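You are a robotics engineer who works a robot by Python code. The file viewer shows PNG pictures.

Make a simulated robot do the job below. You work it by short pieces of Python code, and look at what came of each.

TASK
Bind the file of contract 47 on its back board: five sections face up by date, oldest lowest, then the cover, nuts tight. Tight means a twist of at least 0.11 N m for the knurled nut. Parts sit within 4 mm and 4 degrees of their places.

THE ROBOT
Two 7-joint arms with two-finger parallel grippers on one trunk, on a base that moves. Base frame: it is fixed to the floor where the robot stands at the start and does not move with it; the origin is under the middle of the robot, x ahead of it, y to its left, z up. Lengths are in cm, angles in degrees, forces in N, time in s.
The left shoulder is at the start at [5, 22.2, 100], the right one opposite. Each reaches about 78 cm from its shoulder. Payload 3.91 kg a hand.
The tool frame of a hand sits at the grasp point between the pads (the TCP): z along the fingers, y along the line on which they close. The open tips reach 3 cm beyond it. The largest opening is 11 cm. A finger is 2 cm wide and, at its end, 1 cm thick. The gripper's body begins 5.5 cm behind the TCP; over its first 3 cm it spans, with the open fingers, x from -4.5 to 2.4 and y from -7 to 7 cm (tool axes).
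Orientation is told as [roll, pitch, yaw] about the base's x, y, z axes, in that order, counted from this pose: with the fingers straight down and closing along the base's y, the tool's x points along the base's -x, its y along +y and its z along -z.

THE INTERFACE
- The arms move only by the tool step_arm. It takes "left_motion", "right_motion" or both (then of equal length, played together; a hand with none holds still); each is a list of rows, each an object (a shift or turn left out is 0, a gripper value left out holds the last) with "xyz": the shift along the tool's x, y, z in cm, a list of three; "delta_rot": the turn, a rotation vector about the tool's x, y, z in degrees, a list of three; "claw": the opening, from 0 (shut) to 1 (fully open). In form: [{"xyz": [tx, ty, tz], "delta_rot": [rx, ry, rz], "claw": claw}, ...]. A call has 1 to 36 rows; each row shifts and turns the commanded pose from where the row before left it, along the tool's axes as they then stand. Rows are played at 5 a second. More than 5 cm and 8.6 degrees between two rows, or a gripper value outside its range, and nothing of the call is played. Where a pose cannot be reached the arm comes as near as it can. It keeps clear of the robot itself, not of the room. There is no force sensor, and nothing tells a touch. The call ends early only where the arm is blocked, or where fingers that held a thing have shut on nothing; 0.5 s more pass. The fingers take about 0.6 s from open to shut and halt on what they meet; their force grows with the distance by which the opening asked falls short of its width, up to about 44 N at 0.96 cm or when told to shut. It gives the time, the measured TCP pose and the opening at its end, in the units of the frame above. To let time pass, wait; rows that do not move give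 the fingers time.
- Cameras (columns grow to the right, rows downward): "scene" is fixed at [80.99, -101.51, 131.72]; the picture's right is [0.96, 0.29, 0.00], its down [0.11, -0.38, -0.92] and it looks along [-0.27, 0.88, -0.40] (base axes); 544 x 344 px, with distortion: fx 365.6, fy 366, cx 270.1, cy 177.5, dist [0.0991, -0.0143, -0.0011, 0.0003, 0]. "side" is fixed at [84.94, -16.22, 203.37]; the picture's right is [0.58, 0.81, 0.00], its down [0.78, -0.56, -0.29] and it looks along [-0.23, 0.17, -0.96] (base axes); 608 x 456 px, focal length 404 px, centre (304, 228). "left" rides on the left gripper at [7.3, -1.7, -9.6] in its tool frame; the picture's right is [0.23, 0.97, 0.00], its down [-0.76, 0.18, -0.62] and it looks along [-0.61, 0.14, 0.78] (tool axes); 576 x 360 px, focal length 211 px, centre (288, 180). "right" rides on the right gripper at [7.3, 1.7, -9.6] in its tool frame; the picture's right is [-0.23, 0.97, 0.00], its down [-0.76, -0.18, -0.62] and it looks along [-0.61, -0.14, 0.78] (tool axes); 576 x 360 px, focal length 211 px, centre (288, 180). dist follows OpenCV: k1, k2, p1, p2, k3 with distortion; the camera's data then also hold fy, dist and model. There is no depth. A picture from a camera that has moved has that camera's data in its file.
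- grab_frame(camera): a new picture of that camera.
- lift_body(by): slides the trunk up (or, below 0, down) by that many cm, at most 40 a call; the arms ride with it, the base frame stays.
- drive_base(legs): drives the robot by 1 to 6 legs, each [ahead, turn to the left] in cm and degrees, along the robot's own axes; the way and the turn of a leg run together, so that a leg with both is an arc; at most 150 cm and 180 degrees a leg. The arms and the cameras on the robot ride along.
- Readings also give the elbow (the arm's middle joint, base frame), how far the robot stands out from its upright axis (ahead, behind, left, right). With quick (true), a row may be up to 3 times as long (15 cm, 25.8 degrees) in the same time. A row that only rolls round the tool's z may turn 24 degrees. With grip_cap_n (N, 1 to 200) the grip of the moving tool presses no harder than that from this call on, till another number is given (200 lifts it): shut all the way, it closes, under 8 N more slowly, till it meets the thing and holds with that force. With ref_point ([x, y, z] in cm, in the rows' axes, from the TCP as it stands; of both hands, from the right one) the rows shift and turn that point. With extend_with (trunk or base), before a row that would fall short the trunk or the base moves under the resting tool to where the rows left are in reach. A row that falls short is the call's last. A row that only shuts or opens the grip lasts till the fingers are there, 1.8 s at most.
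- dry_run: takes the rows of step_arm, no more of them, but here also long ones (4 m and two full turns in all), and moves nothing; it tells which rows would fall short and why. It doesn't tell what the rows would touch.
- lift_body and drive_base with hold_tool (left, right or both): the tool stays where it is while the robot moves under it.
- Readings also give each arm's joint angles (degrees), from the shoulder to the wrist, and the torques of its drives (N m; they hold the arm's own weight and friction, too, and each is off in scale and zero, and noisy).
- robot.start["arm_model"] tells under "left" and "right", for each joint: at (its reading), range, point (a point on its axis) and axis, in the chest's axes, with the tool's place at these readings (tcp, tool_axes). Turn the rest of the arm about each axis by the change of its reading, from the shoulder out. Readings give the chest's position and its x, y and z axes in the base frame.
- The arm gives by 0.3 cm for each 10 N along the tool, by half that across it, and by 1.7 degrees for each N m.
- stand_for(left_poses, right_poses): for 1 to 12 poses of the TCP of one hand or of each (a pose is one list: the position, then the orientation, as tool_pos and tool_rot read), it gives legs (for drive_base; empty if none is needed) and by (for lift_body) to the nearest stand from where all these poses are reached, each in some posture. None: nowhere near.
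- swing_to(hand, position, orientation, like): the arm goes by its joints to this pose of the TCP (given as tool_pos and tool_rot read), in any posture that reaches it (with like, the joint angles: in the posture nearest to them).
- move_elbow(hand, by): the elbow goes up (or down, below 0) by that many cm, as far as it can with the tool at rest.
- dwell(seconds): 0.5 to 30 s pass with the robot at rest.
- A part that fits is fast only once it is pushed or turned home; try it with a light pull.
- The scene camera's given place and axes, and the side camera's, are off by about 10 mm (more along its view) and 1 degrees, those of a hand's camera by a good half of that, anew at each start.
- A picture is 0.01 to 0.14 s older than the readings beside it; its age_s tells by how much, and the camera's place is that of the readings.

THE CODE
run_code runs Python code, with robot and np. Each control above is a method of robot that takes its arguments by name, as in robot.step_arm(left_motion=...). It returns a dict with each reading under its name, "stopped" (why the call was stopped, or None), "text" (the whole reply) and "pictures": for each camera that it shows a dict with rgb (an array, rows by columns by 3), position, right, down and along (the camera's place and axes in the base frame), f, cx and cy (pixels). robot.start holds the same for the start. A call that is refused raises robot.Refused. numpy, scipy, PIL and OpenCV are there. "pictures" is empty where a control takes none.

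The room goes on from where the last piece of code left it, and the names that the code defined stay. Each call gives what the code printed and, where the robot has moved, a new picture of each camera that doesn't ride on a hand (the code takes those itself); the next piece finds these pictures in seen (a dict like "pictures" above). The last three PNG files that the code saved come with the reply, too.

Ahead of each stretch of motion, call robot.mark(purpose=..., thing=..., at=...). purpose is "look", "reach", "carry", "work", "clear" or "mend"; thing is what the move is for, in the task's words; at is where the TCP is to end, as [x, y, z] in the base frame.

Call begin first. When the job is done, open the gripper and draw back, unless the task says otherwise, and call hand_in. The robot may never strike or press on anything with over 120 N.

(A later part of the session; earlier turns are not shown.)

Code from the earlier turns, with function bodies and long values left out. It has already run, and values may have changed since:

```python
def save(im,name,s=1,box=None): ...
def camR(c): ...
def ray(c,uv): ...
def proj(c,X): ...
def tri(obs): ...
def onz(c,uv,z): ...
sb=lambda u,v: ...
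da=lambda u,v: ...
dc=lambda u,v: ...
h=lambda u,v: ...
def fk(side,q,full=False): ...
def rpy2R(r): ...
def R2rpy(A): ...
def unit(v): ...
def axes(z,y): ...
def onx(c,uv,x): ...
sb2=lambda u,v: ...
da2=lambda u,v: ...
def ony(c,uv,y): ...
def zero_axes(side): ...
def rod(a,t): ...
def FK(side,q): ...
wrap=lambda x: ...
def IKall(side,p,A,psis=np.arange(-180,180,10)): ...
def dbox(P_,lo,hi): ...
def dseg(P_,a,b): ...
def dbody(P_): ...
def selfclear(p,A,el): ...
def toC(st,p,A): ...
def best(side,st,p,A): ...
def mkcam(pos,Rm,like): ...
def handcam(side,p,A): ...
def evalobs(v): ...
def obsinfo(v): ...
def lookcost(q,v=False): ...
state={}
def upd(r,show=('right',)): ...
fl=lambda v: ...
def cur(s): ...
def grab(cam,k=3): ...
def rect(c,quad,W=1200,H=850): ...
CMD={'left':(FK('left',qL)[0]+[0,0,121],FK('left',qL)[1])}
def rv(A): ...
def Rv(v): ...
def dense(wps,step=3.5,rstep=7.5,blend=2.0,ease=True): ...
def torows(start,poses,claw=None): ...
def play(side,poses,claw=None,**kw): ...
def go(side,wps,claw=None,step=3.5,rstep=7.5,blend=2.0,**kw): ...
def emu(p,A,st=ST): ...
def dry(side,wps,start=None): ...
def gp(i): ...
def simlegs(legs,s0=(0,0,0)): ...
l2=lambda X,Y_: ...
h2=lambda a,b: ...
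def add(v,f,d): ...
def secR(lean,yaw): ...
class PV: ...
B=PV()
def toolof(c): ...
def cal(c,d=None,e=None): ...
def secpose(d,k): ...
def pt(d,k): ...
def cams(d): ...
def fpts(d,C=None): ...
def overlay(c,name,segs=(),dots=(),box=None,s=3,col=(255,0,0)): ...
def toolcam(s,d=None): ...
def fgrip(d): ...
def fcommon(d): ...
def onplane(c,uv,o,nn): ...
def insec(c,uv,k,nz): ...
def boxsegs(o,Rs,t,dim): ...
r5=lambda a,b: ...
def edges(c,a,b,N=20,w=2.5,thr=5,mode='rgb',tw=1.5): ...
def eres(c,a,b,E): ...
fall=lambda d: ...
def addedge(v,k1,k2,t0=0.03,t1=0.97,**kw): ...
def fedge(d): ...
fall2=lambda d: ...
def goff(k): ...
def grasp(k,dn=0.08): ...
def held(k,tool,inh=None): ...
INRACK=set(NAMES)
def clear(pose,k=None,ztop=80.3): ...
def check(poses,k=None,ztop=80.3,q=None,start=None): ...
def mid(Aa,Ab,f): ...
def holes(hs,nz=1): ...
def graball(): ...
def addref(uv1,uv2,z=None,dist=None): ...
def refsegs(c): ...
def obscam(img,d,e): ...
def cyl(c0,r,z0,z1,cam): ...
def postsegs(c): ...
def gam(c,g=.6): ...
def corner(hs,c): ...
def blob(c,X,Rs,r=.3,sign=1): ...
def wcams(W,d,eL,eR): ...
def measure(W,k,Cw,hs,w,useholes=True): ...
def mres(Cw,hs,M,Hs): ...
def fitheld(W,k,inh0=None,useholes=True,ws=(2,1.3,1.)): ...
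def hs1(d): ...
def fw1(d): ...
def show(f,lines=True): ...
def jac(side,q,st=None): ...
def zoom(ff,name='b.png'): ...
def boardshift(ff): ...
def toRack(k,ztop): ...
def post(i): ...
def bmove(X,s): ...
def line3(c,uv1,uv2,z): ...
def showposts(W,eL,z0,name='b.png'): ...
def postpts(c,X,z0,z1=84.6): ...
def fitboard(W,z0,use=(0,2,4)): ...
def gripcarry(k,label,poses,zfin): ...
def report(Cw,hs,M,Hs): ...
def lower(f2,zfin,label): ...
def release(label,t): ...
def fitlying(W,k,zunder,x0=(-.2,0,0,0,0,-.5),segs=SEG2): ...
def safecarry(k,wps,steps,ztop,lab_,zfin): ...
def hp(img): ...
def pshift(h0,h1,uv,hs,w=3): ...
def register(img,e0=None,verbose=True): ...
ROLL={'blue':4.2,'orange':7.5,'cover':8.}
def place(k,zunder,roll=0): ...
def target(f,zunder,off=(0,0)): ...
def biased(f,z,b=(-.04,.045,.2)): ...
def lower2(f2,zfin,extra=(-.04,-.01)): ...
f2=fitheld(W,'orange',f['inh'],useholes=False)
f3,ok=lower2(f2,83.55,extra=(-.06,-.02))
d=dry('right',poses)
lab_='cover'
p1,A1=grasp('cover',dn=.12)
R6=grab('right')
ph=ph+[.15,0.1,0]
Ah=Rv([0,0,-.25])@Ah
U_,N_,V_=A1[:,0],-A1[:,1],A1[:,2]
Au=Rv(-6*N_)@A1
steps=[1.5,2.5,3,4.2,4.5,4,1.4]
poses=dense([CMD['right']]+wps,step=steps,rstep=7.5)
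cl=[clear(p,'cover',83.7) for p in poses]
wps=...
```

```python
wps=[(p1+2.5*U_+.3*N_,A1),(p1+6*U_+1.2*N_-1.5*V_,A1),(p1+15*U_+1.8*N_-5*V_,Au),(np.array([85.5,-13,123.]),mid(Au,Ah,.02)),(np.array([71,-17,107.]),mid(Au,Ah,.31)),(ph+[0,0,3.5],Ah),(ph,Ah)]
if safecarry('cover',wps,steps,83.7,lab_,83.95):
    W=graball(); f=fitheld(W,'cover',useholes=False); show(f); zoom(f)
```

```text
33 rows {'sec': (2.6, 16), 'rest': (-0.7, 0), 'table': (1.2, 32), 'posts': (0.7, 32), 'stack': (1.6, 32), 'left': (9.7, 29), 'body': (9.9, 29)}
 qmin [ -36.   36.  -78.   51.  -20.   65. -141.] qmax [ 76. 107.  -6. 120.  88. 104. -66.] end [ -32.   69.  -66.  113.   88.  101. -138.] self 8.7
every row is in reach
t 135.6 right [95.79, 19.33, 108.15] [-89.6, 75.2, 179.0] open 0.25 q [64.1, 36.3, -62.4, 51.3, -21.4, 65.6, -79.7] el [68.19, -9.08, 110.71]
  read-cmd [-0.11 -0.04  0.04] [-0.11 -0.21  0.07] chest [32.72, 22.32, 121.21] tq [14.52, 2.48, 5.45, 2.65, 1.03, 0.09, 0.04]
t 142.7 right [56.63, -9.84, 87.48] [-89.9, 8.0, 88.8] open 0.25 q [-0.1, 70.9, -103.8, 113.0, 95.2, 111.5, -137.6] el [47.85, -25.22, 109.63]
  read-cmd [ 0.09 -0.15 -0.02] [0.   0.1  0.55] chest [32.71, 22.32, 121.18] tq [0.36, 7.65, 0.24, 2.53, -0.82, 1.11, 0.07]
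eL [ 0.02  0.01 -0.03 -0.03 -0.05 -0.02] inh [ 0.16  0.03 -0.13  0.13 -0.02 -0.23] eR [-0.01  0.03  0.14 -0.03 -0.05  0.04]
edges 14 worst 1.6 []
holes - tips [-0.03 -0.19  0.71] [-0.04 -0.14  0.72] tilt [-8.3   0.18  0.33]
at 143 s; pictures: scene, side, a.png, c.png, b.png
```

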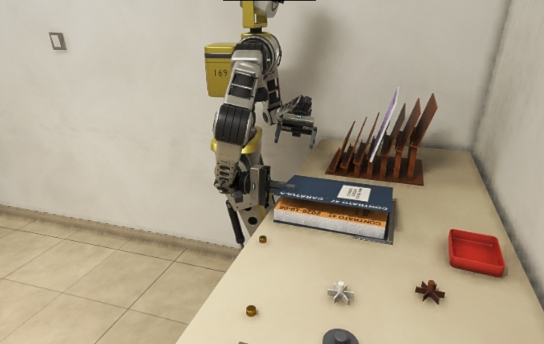

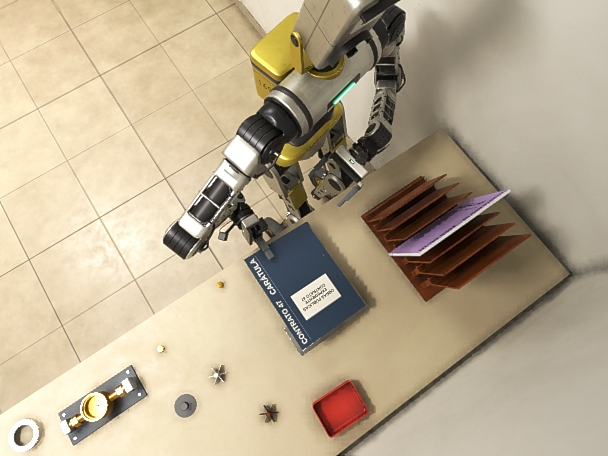

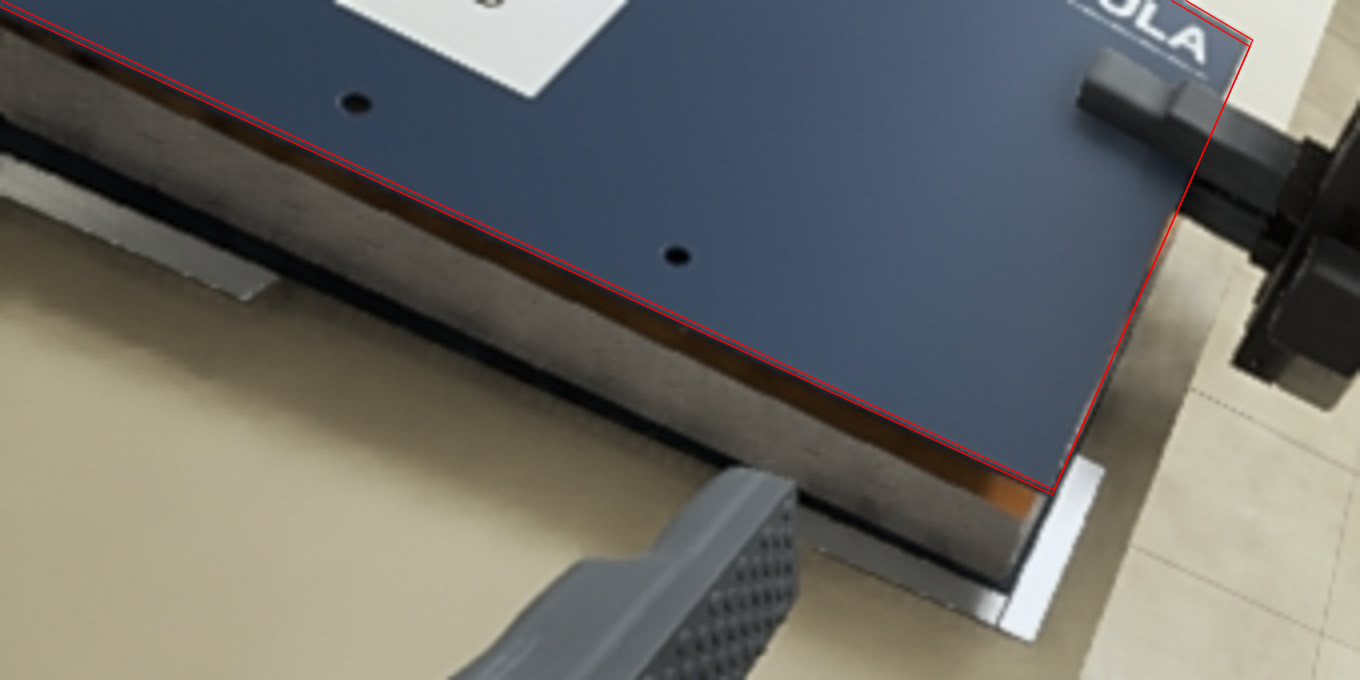

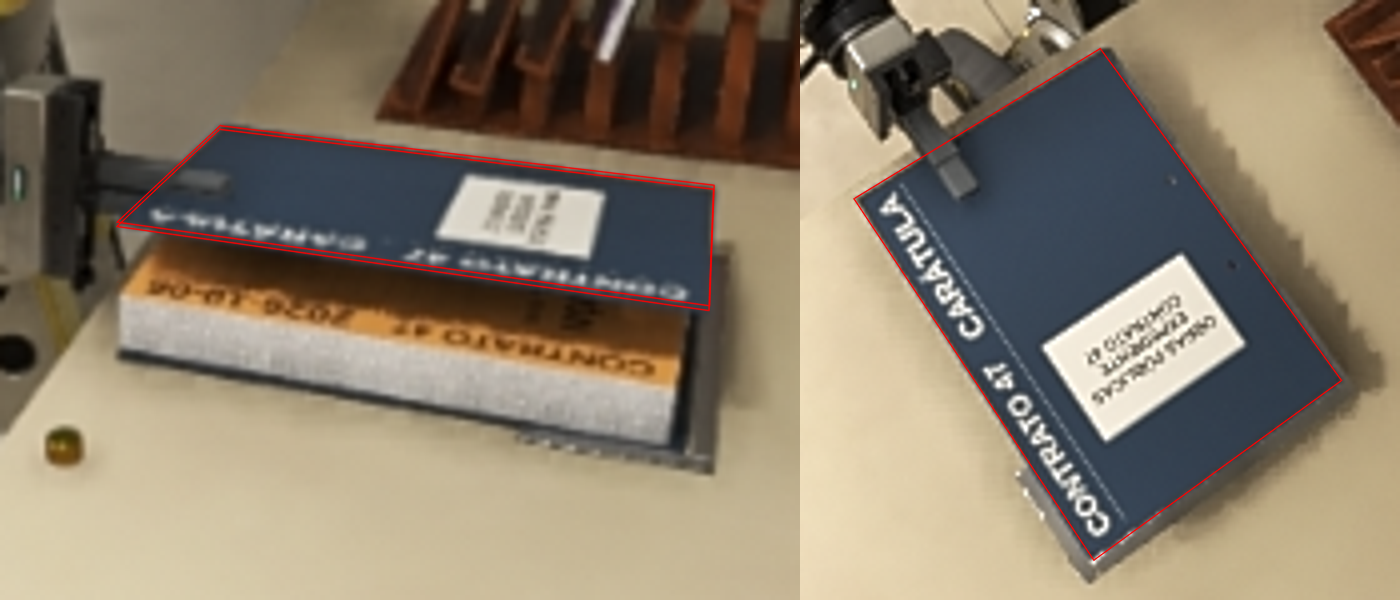

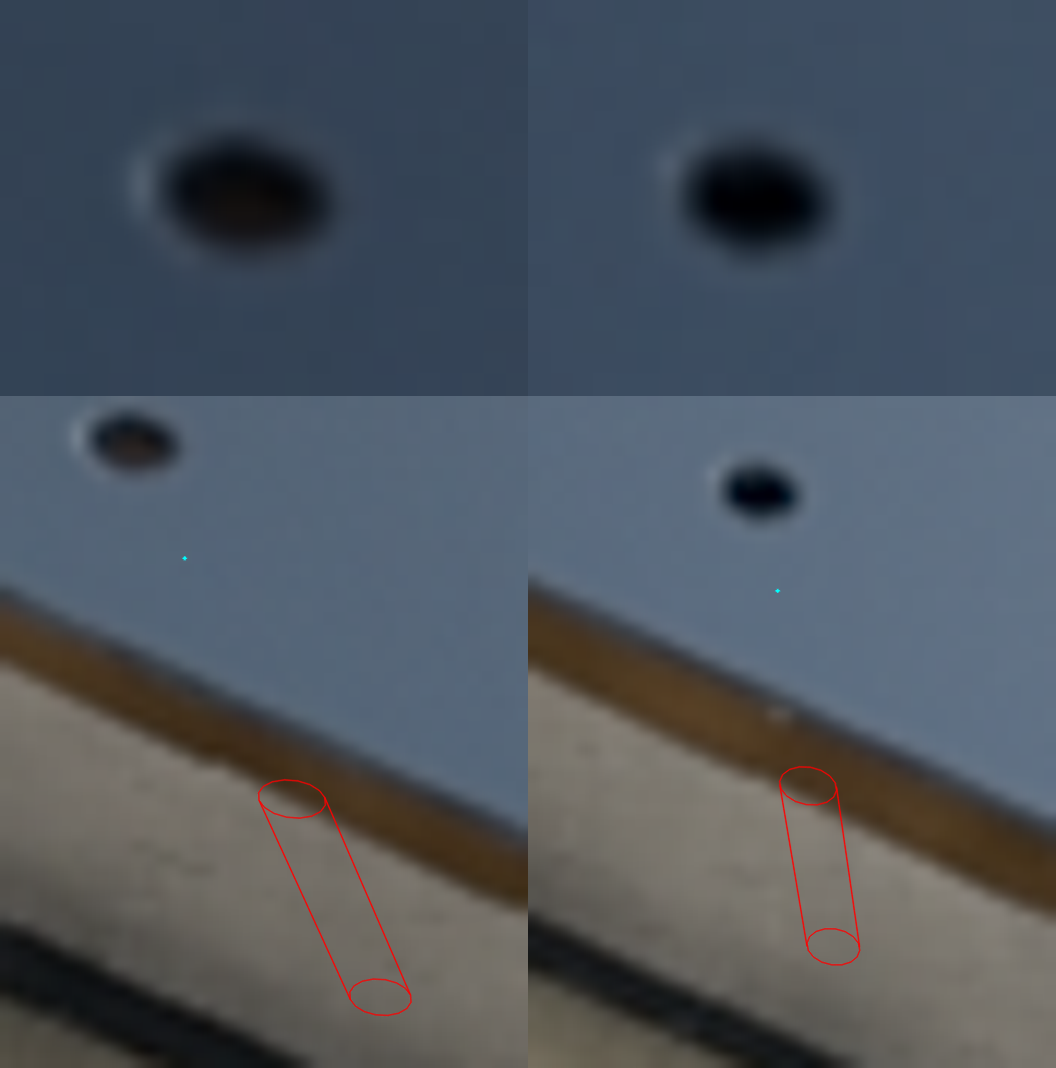

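```python
def fitcover(W,inh0,useholes=True,freedim=False):
    eL=register(W['left'],verbose=False); F=PV(); F.add('inh',[0,-.02,0,-.05,0,0],[.4,.03,.4,.2,1,.3]); F.add('eR',[0]*6,[.08]*3+[.1]*3); F.v['inh']=inh0.copy()
    F.add('dim',B.v['cdim'],[.3]*3 if freedim else [.002]*3)
    def hsof(d):
        p,A=toolof(W['right']); o,Rs,t,_=held('cover',(p+d['eR'][:3],Rv(d['eR'][3:])@A),d['inh']); return o,Rs,t,d['dim']
    for w in(2,1.5,1.2):
        Cw=wcams(W,B.v,eL,F.v['eR']); M,Hs=measure(W,'cover',Cw,hsof(F.v),w,useholes); Hs=[x for x in Hs if x[0]=='left']
        M=[m for m in M if m[:3] not in[('side','BLf','TLf'),('scene','BLf','TLf'),('scene','TRb','TLb')]]
        hs=hsof(F.v); a,b=corner(hs,'BLf'),corner(hs,'TLf'); E=edges(Cw['scene'],a+.05*(b-a),a+.4*(b-a),N=8,w=w); M.append(('scene','BLf','TLf',[(.05+.35*t,uv) for t,uv in E]))
        F.solve(lambda d:mres(wcams(W,B.v,eL,d['eR']),hsof(d),M,Hs))
    hs=hsof(F.v); print('inh',F.v['inh'],'eR',F.v['eR'],'dim',F.v['dim'],F.sd['dim']); report(wcams(W,B.v,eL,F.v['eR']),hs,M,Hs)
    return dict(W=W,k='cover',hs=hs,eL=eL,eR=F.v['eR'],inh=F.v['inh'],M=M,Hs=Hs,cmd=CMD['right'])
f=fitcover(W,f['inh'],freedim=True); B.v['cdim']=f['hs'][3].copy(); f=fitcover(W,f['inh'])
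Cw=wcams(W,B.v,f['eL'],f['eR']); print([(v,a+b,round(float(eres(Cw[v],corner(f['hs'],a),corner(f['hs'],b),E).mean()),2)) for v,a,b,E in f['M']])
overlay(Cw['side'],'a.png',[],holes(f['hs']),box=(312,245,352,287),s=20);
```

```text
inh [ 0.12 -0.   -0.1  -0.03  0.06  0.26] eR [-0.01 -0.02  0.04  0.03  0.   -0.  ] dim [22.09 30.69  1.68] [0.05 0.05 0.03]
edges 12 worst 1.7 [('left', array([0.27, 0.07])), ('left', array([-0.09, -0.  ]))]
holes - tips [ 0.03 -0.09  0.71] [ 0.02 -0.07  0.7 ] tilt [-7.75  0.39  0.2 ]
inh [ 0.09 -0.   -0.1  -0.03  0.06  0.26] eR [-0.01 -0.02  0.04  0.03  0.   -0.  ] dim [22.09 30.69  1.68] [0. 0. 0.]
edges 12 worst 1.7 [('left', array([0.26, 0.07])), ('left', array([-0.09,  0.  ]))]
holes - tips [ 0.03 -0.09  0.71] [ 0.02 -0.07  0.7 ] tilt [-7.75  0.39  0.2 ]
[('left', 'BRbBLb', 0.11), ('left', 'BRfTRf', 0.19), ('scene', 'BRfBLf', 0.18), ('scene', 'BRfTRf', -0.29), ('side', 'BRfBLf', -0.43), ('side', 'TRfTLf', 0.04), ('side', 'BRfTRf', -0.24), ('right', 'BRbTRb', 1.0), ('right', 'BRfTRf', -0.78), ('right', 'TRbTLb', 0.03), ('right', 'BLbTLb', -0.01), ('scene', 'BLfTLf', 0.22)]
at 143 s; pictures: a.png
```

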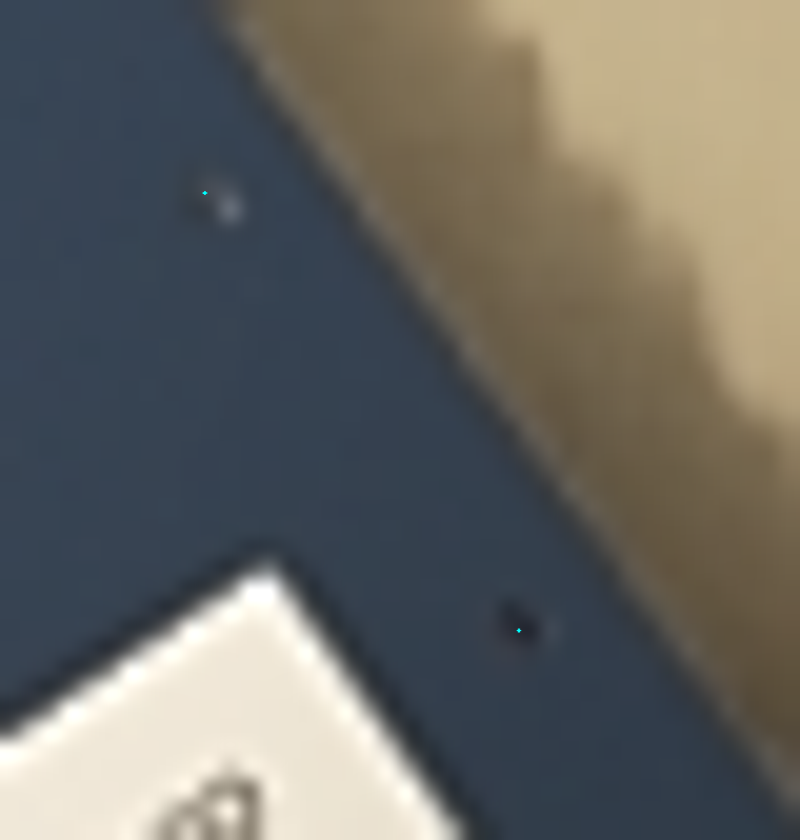

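```python
p,A=CMD['right']
r=go('right',[(p+[-.05,.07,-.4],A),(p+[-.05,.07,-1.0],A)],step=.3,blend=1.2)
W=graball(); f2=fitcover(W,f['inh'],useholes=False); zoom(f2)
```

```text
t 143.9 right [56.34, -9.64, 86.51] [-89.9, 8.1, 88.3] open 0.25 q [-8.6, 69.3, -93.6, 110.6, 93.9, 108.8, -137.3] el [46.04, -25.11, 108.81]
  read-cmd [-0.15 -0.02  0.01] [-0.1   0.1   0.05] chest [32.72, 22.32, 121.19] tq [0.23, 7.62, 0.09, 2.72, -0.87, 1.2, 0.08]
inh [ 0.1   0.01 -0.14 -0.02 -0.04  0.2 ] eR [-0.01 -0.04 -0.07  0.01  0.01  0.02] dim [22.09 30.69  1.68] [0. 0. 0.]
edges 12 worst 1.6 []
holes - tips [-0.05  0.01 -0.35] [-0.05 -0.01 -0.35] tilt [-7.78  0.34 -0.16]
at 144 s; pictures: scene, side, b.png
```

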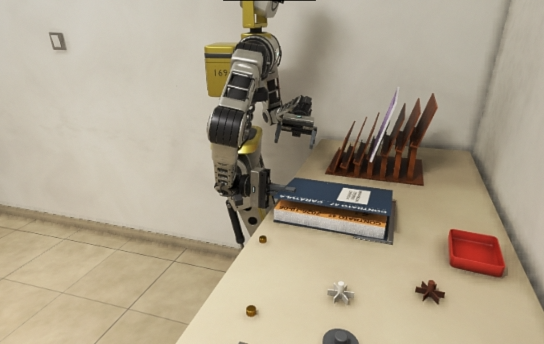

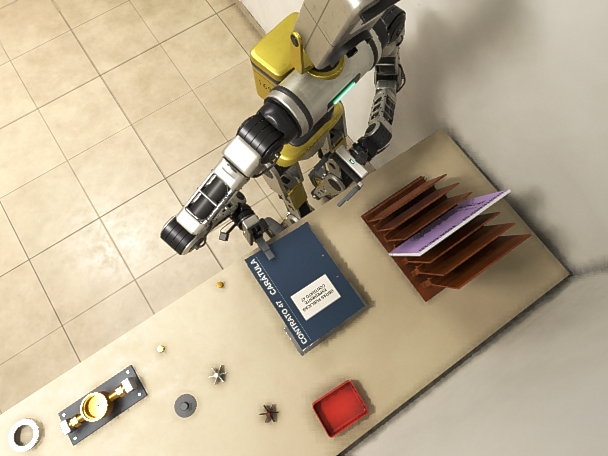

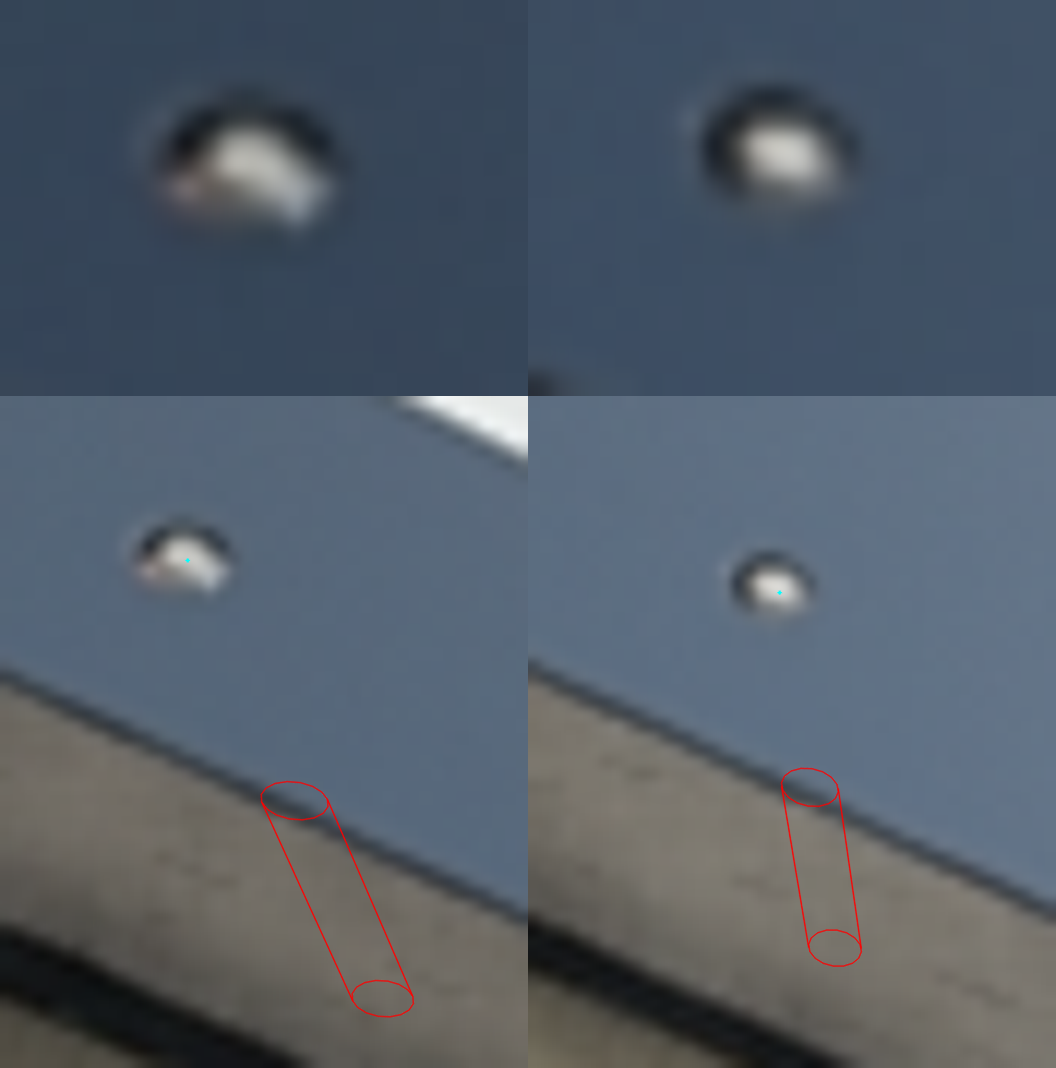

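```python
p,A=CMD['right']; t7=state['right_joint torques'][6]
r=go('right',[(p+[0,.02,-.38],Rv(-.6*A[:,2])@A)],step=.25,blend=1)
p,A=CMD['right']; robot.mark(purpose='clear',thing='cover',at=fl(p-5.6*A[:,2]))
poses=[(p,A)]+dense([(p,A),(p-1.6*A[:,2],A),(p-5.6*A[:,2]+[0,0,-.4],A)],step=1.0); d=dry('right',poses); assert 'every row' in d['text'],d['text']
play('right',poses,claw=1.25/11)
Wl=graball()
SEGC=[('left','BRb','BLb',.03,.9),('left','BRf','TRf',.6,.98),('scene','TRb','TLb',.05,.95),('scene','BRf','BLf',.05,.95),('scene','BRf','TRf',.05,.6),('side','TRf','TLf',.05,.7),('side','BRf','TRf',.35,.6),('side','BRf','BLf',.3,.7)]
B.v['cdim']=np.array([22.0,30.7,1.7])
ff=fitlying(Wl,'cover',83.7,segs=SEGC); show(ff,False); showposts(Wl,ff['eL'],83.95,'c.png')
```

```text
t 144.8 right [56.44, -9.79, 86.14] [-90.1, 8.5, 88.4] open 0.25 q [-8.5, 68.8, -93.6, 109.7, 94.0, 108.7, -137.3] el [45.92, -25.03, 108.64]
  read-cmd [-0.05 -0.19  0.02] [ 0.1  -0.1   0.17] chest [32.71, 22.32, 121.19] tq [-0.35, 7.33, 0.14, 2.59, -0.8, 1.11, 0.05]
t 147.1 right [50.74, -9.57, 85.72] [-90.1, 8.5, 88.4] open 1.28 q [-27.4, 64.1, -80.5, 106.1, 85.1, 110.3, -137.9] el [41.39, -25.07, 107.87]
  read-cmd [-0.15 -0.15  0.  ] [ 0.1  -0.1   0.17] chest [32.75, 22.4, 121.06] tq [-2.8, 6.6, -0.62, 2.79, -0.7, 0.9, -0.04]
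cover centre off [ 0.01  0.06  0.33 -0.14  0.13 -1.83] [0.5  0.04 0.04 0.19 0.21 0.24]
edges 5 worst 1.8 []
holes - tips [ 0.31  0.18 -0.77] [ 0.3  -0.07 -0.78] tilt [-0.14  0.13 -1.83]
at 147 s; pictures: scene, side, a.png, b.png, c.png
```

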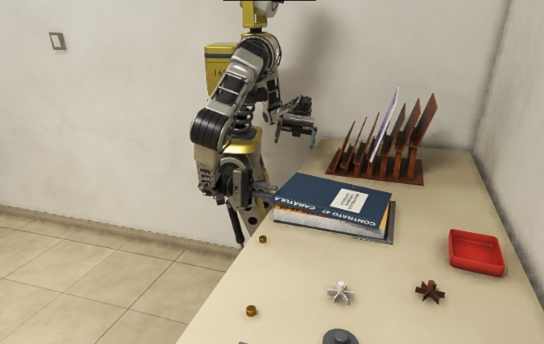

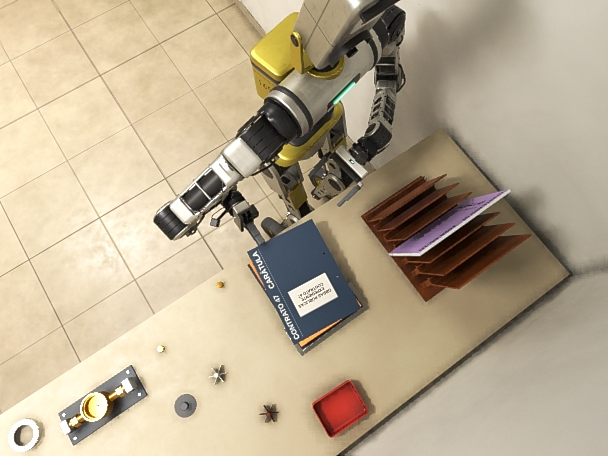

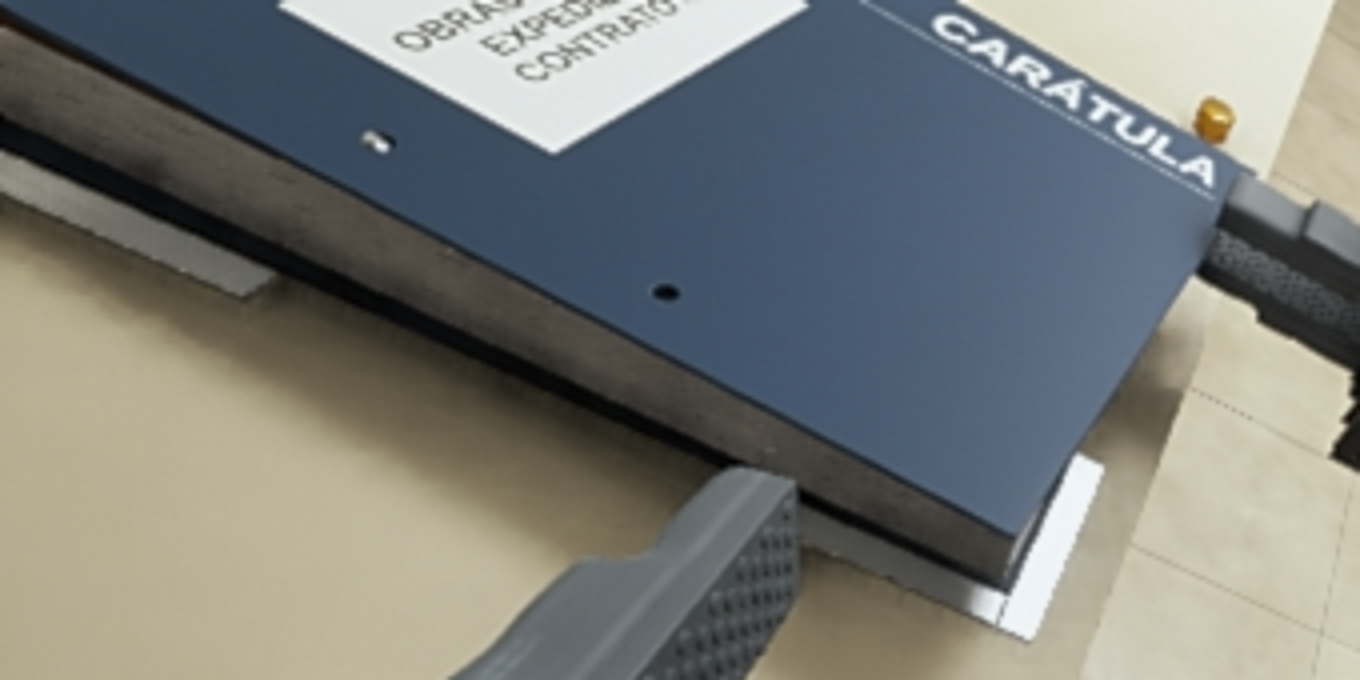

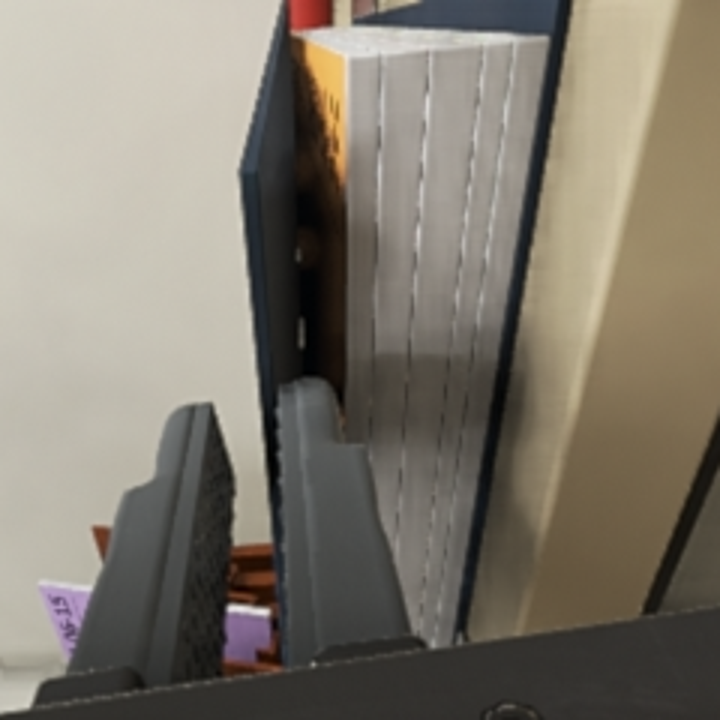

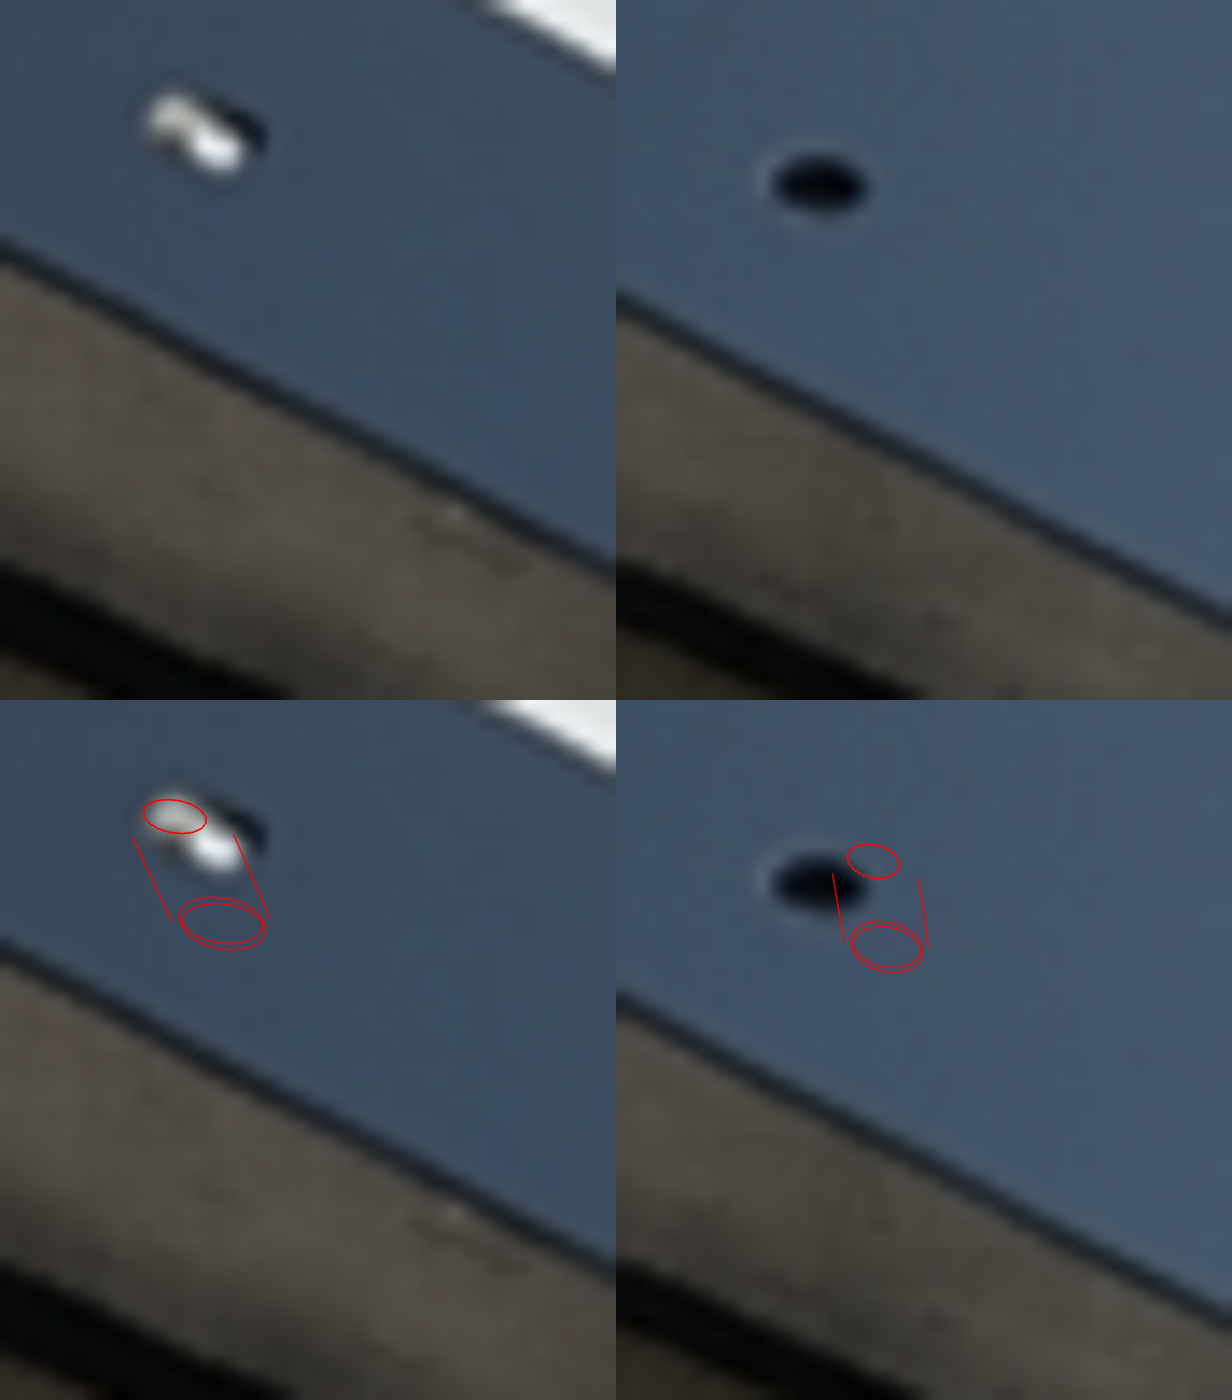

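```python
SEGC2=[('left','BRb','BLb',.03,.9),('left','BRf','TRf',.25,.6),('left','TRf','TLf',.12,.4),('scene','TRb','TLb',.45,.95),('scene','BRf','BLf',.05,.4),('scene','BRf','BLf',.6,.95),('scene','BRf','TRf',.05,.3),('side','TRf','TLf',.05,.5),('side','BRf','TRf',.1,.55),('side','BRf','BLf',.3,.7),('side','BLf','TLf',.4,.95)]
def fitfree(W,x0,segs,holeidx=()):
    eL=register(W['left'],verbose=False); Cw=wcams(W,B.v,eL,None); o,Rs,t,dim=held('cover',place('cover',83.7)); F=PV(); F.add('s',[0]*6,[3,3,3,5,5,10]); F.v['s']=np.array(x0,float)
    hsof=lambda d:(o+d['s'][:3],Rv(d['s'][3:])@Rs,t,dim)
    for w in(3,2,1.3):
        M=[]
        for v,a,b,t0,t1 in segs:
            A_,B_=corner(hsof(F.v),a),corner(hsof(F.v),b); E=edges(Cw[v],A_+t0*(B_-A_),A_+t1*(B_-A_),N=16,w=w)
            if len(E)>4: M.append((v,a,b,[(t0+t_*(t1-t0),uv) for t_,uv in E]))
        Hs=[('left',i,blob(Cw['left'],holes(hsof(F.v))[i],hsof(F.v)[1])) for i in holeidx]
        F.solve(lambda d:mres(Cw,hsof(d),M,Hs))
    print('centre off',F.v['s'],F.sd['s']); report(Cw,hsof(F.v),M,Hs); return dict(W=W,k='cover',hs=hsof(F.v),eL=eL,eR=None,s=F.v['s'])
fc=fitfree(Wl,[-1.0,.3,.9,0,3.2,-5.5],SEGC2,(0,)); show(fc)
p,A=toolof(Wl['right']); print('tool',p)
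for c_ in('BRb','TRb','BLb','TLb'): print(c_,corner(fc['hs'],c_),A.T@(corner(fc['hs'],c_)-p))
```

```text
centre off [-1.02  0.41  0.81  0.74  3.52 -5.93] [0.02 0.02 0.02 0.1  0.15 0.13]
edges 11 worst 1.3 [('left', array([-0.11,  0.02]))]
holes - tips [-0.03  0.74  0.04] [-0.11 -0.08 -0.44] tilt [ 0.74  3.52 -5.93]
tool [50.79 -9.55 85.65]
BRb [55.64  7.14 85.55] [-16.66  -2.38   4.37]
TRb [ 52.79 -14.67  85.38] [4.97 1.02 2.14]
BLb [86.02  3.18 83.64] [-13.88  -0.04  34.86]
TLb [ 83.17 -18.63  83.46] [ 7.74  3.35 32.63]
at 147 s; pictures: a.png, c.png, b.png
```

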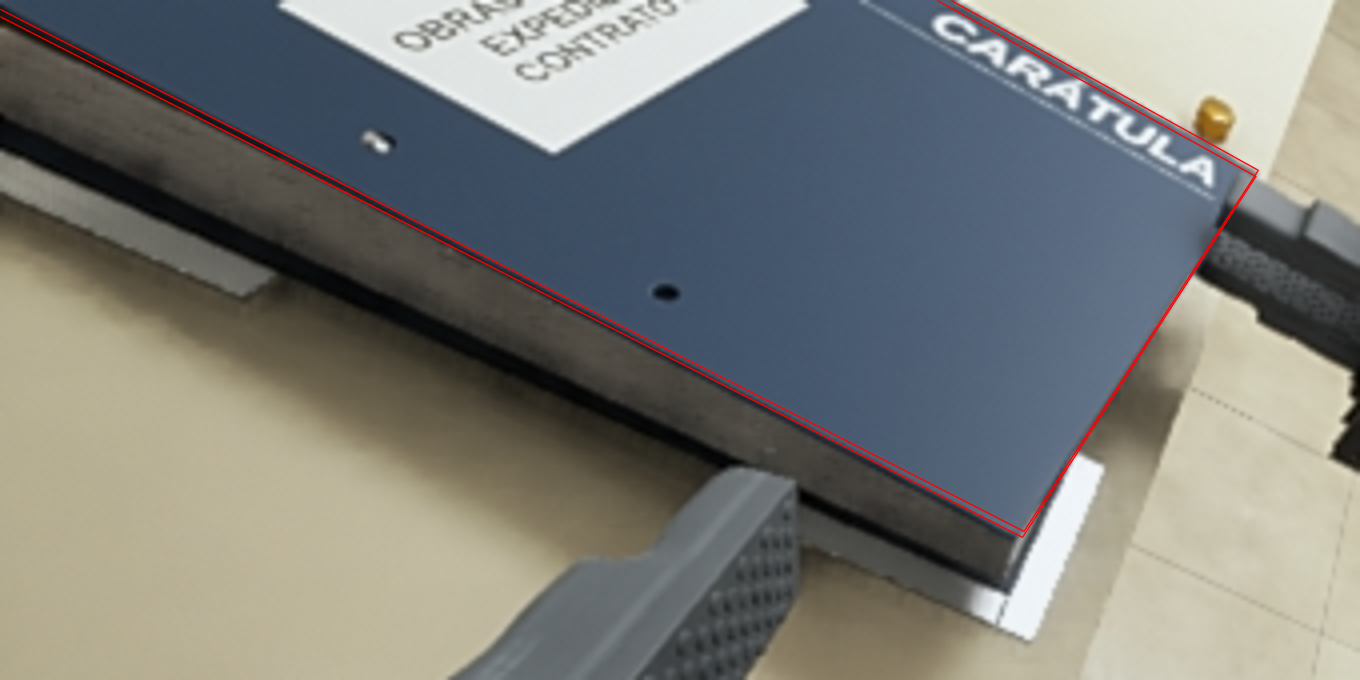

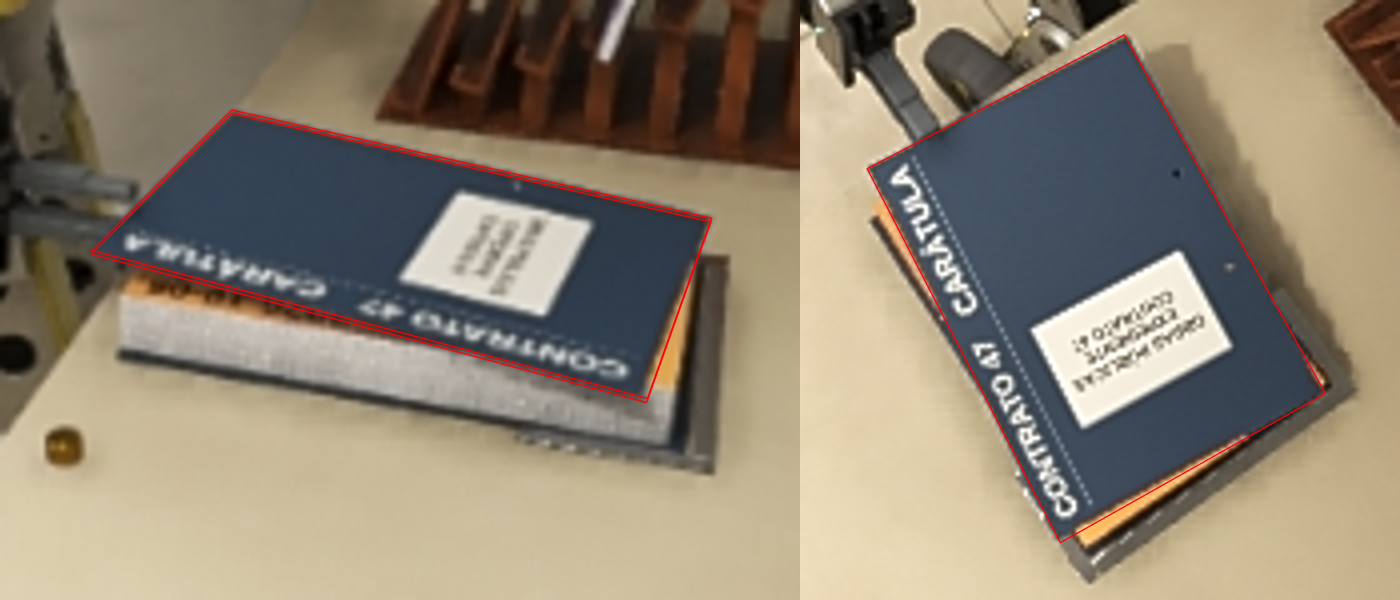

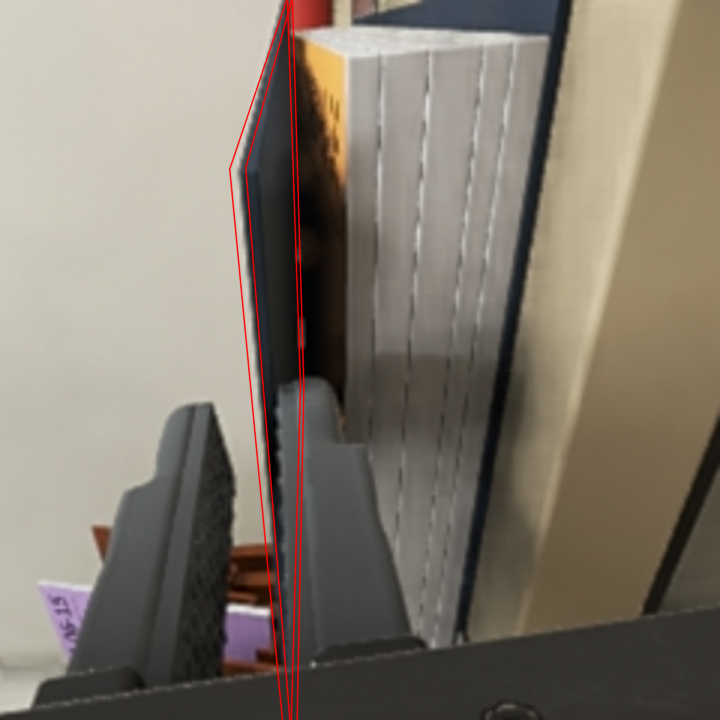

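```python
pt_,At_=toolof(Wl['right']); Xc=pt_+At_@[1,.62,2.8]; p,A=CMD['right']
def arcshift(X,deg): return Rv([0,0,deg])@(X-post(2))+post(2)-X
print(Xc,arcshift(Xc,4.2))
robot.mark(purpose='mend',thing='cover',at=fl(p+arcshift(Xc,5.2)))
r=go('right',[(p+arcshift(Xc,4.2),A)],step=.4,blend=2)
Wl=graball(); fc=fitfree(Wl,[-.35,.05,.8,.7,3.5,-1.8],SEGC2,(0,)); show(fc); zoom(fc,'c.png')
p,A=toolof(Wl['right']); print('tool',p)
for c_ in('BRb','TRb'): print(c_,corner(fc['hs'],c_),A.T@(corner(fc['hs'],c_)-p))
```

```text
[ 53.56 -10.71  85.19] [ 1.06 -1.51  0.  ]
t 148.9 right [51.96, -11.04, 85.72] [-90.1, 8.5, 88.4] open 1.27 q [-37.0, 65.2, -66.8, 105.5, 84.0, 104.9, -134.5] el [40.29, -25.74, 109.13]
  read-cmd [ 0.01 -0.1   0.  ] [ 0.1  -0.1   0.17] chest [32.82, 22.34, 121.12] tq [-2.11, 6.4, -0.46, 2.17, -0.53, 0.83, 0.03]
centre off [-0.66  0.32  0.84  0.52  3.22 -3.93] [0.02 0.02 0.02 0.1  0.14 0.13]
edges 11 worst 2.3 [('left', array([ 0.14, -0.33]))]
holes - tips [-0.    0.55  0.02] [-0.05  0.01 -0.41] tilt [ 0.52  3.22 -3.93]
tool [ 52.01 -11.07  85.7 ]
BRb [55.56  6.57 85.47] [-17.58  -2.37   3.05]
TRb [ 53.47 -15.33  85.34] [4.12 0.97 1.58]
at 149 s; pictures: scene, side, a.png, b.png, c.png
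```

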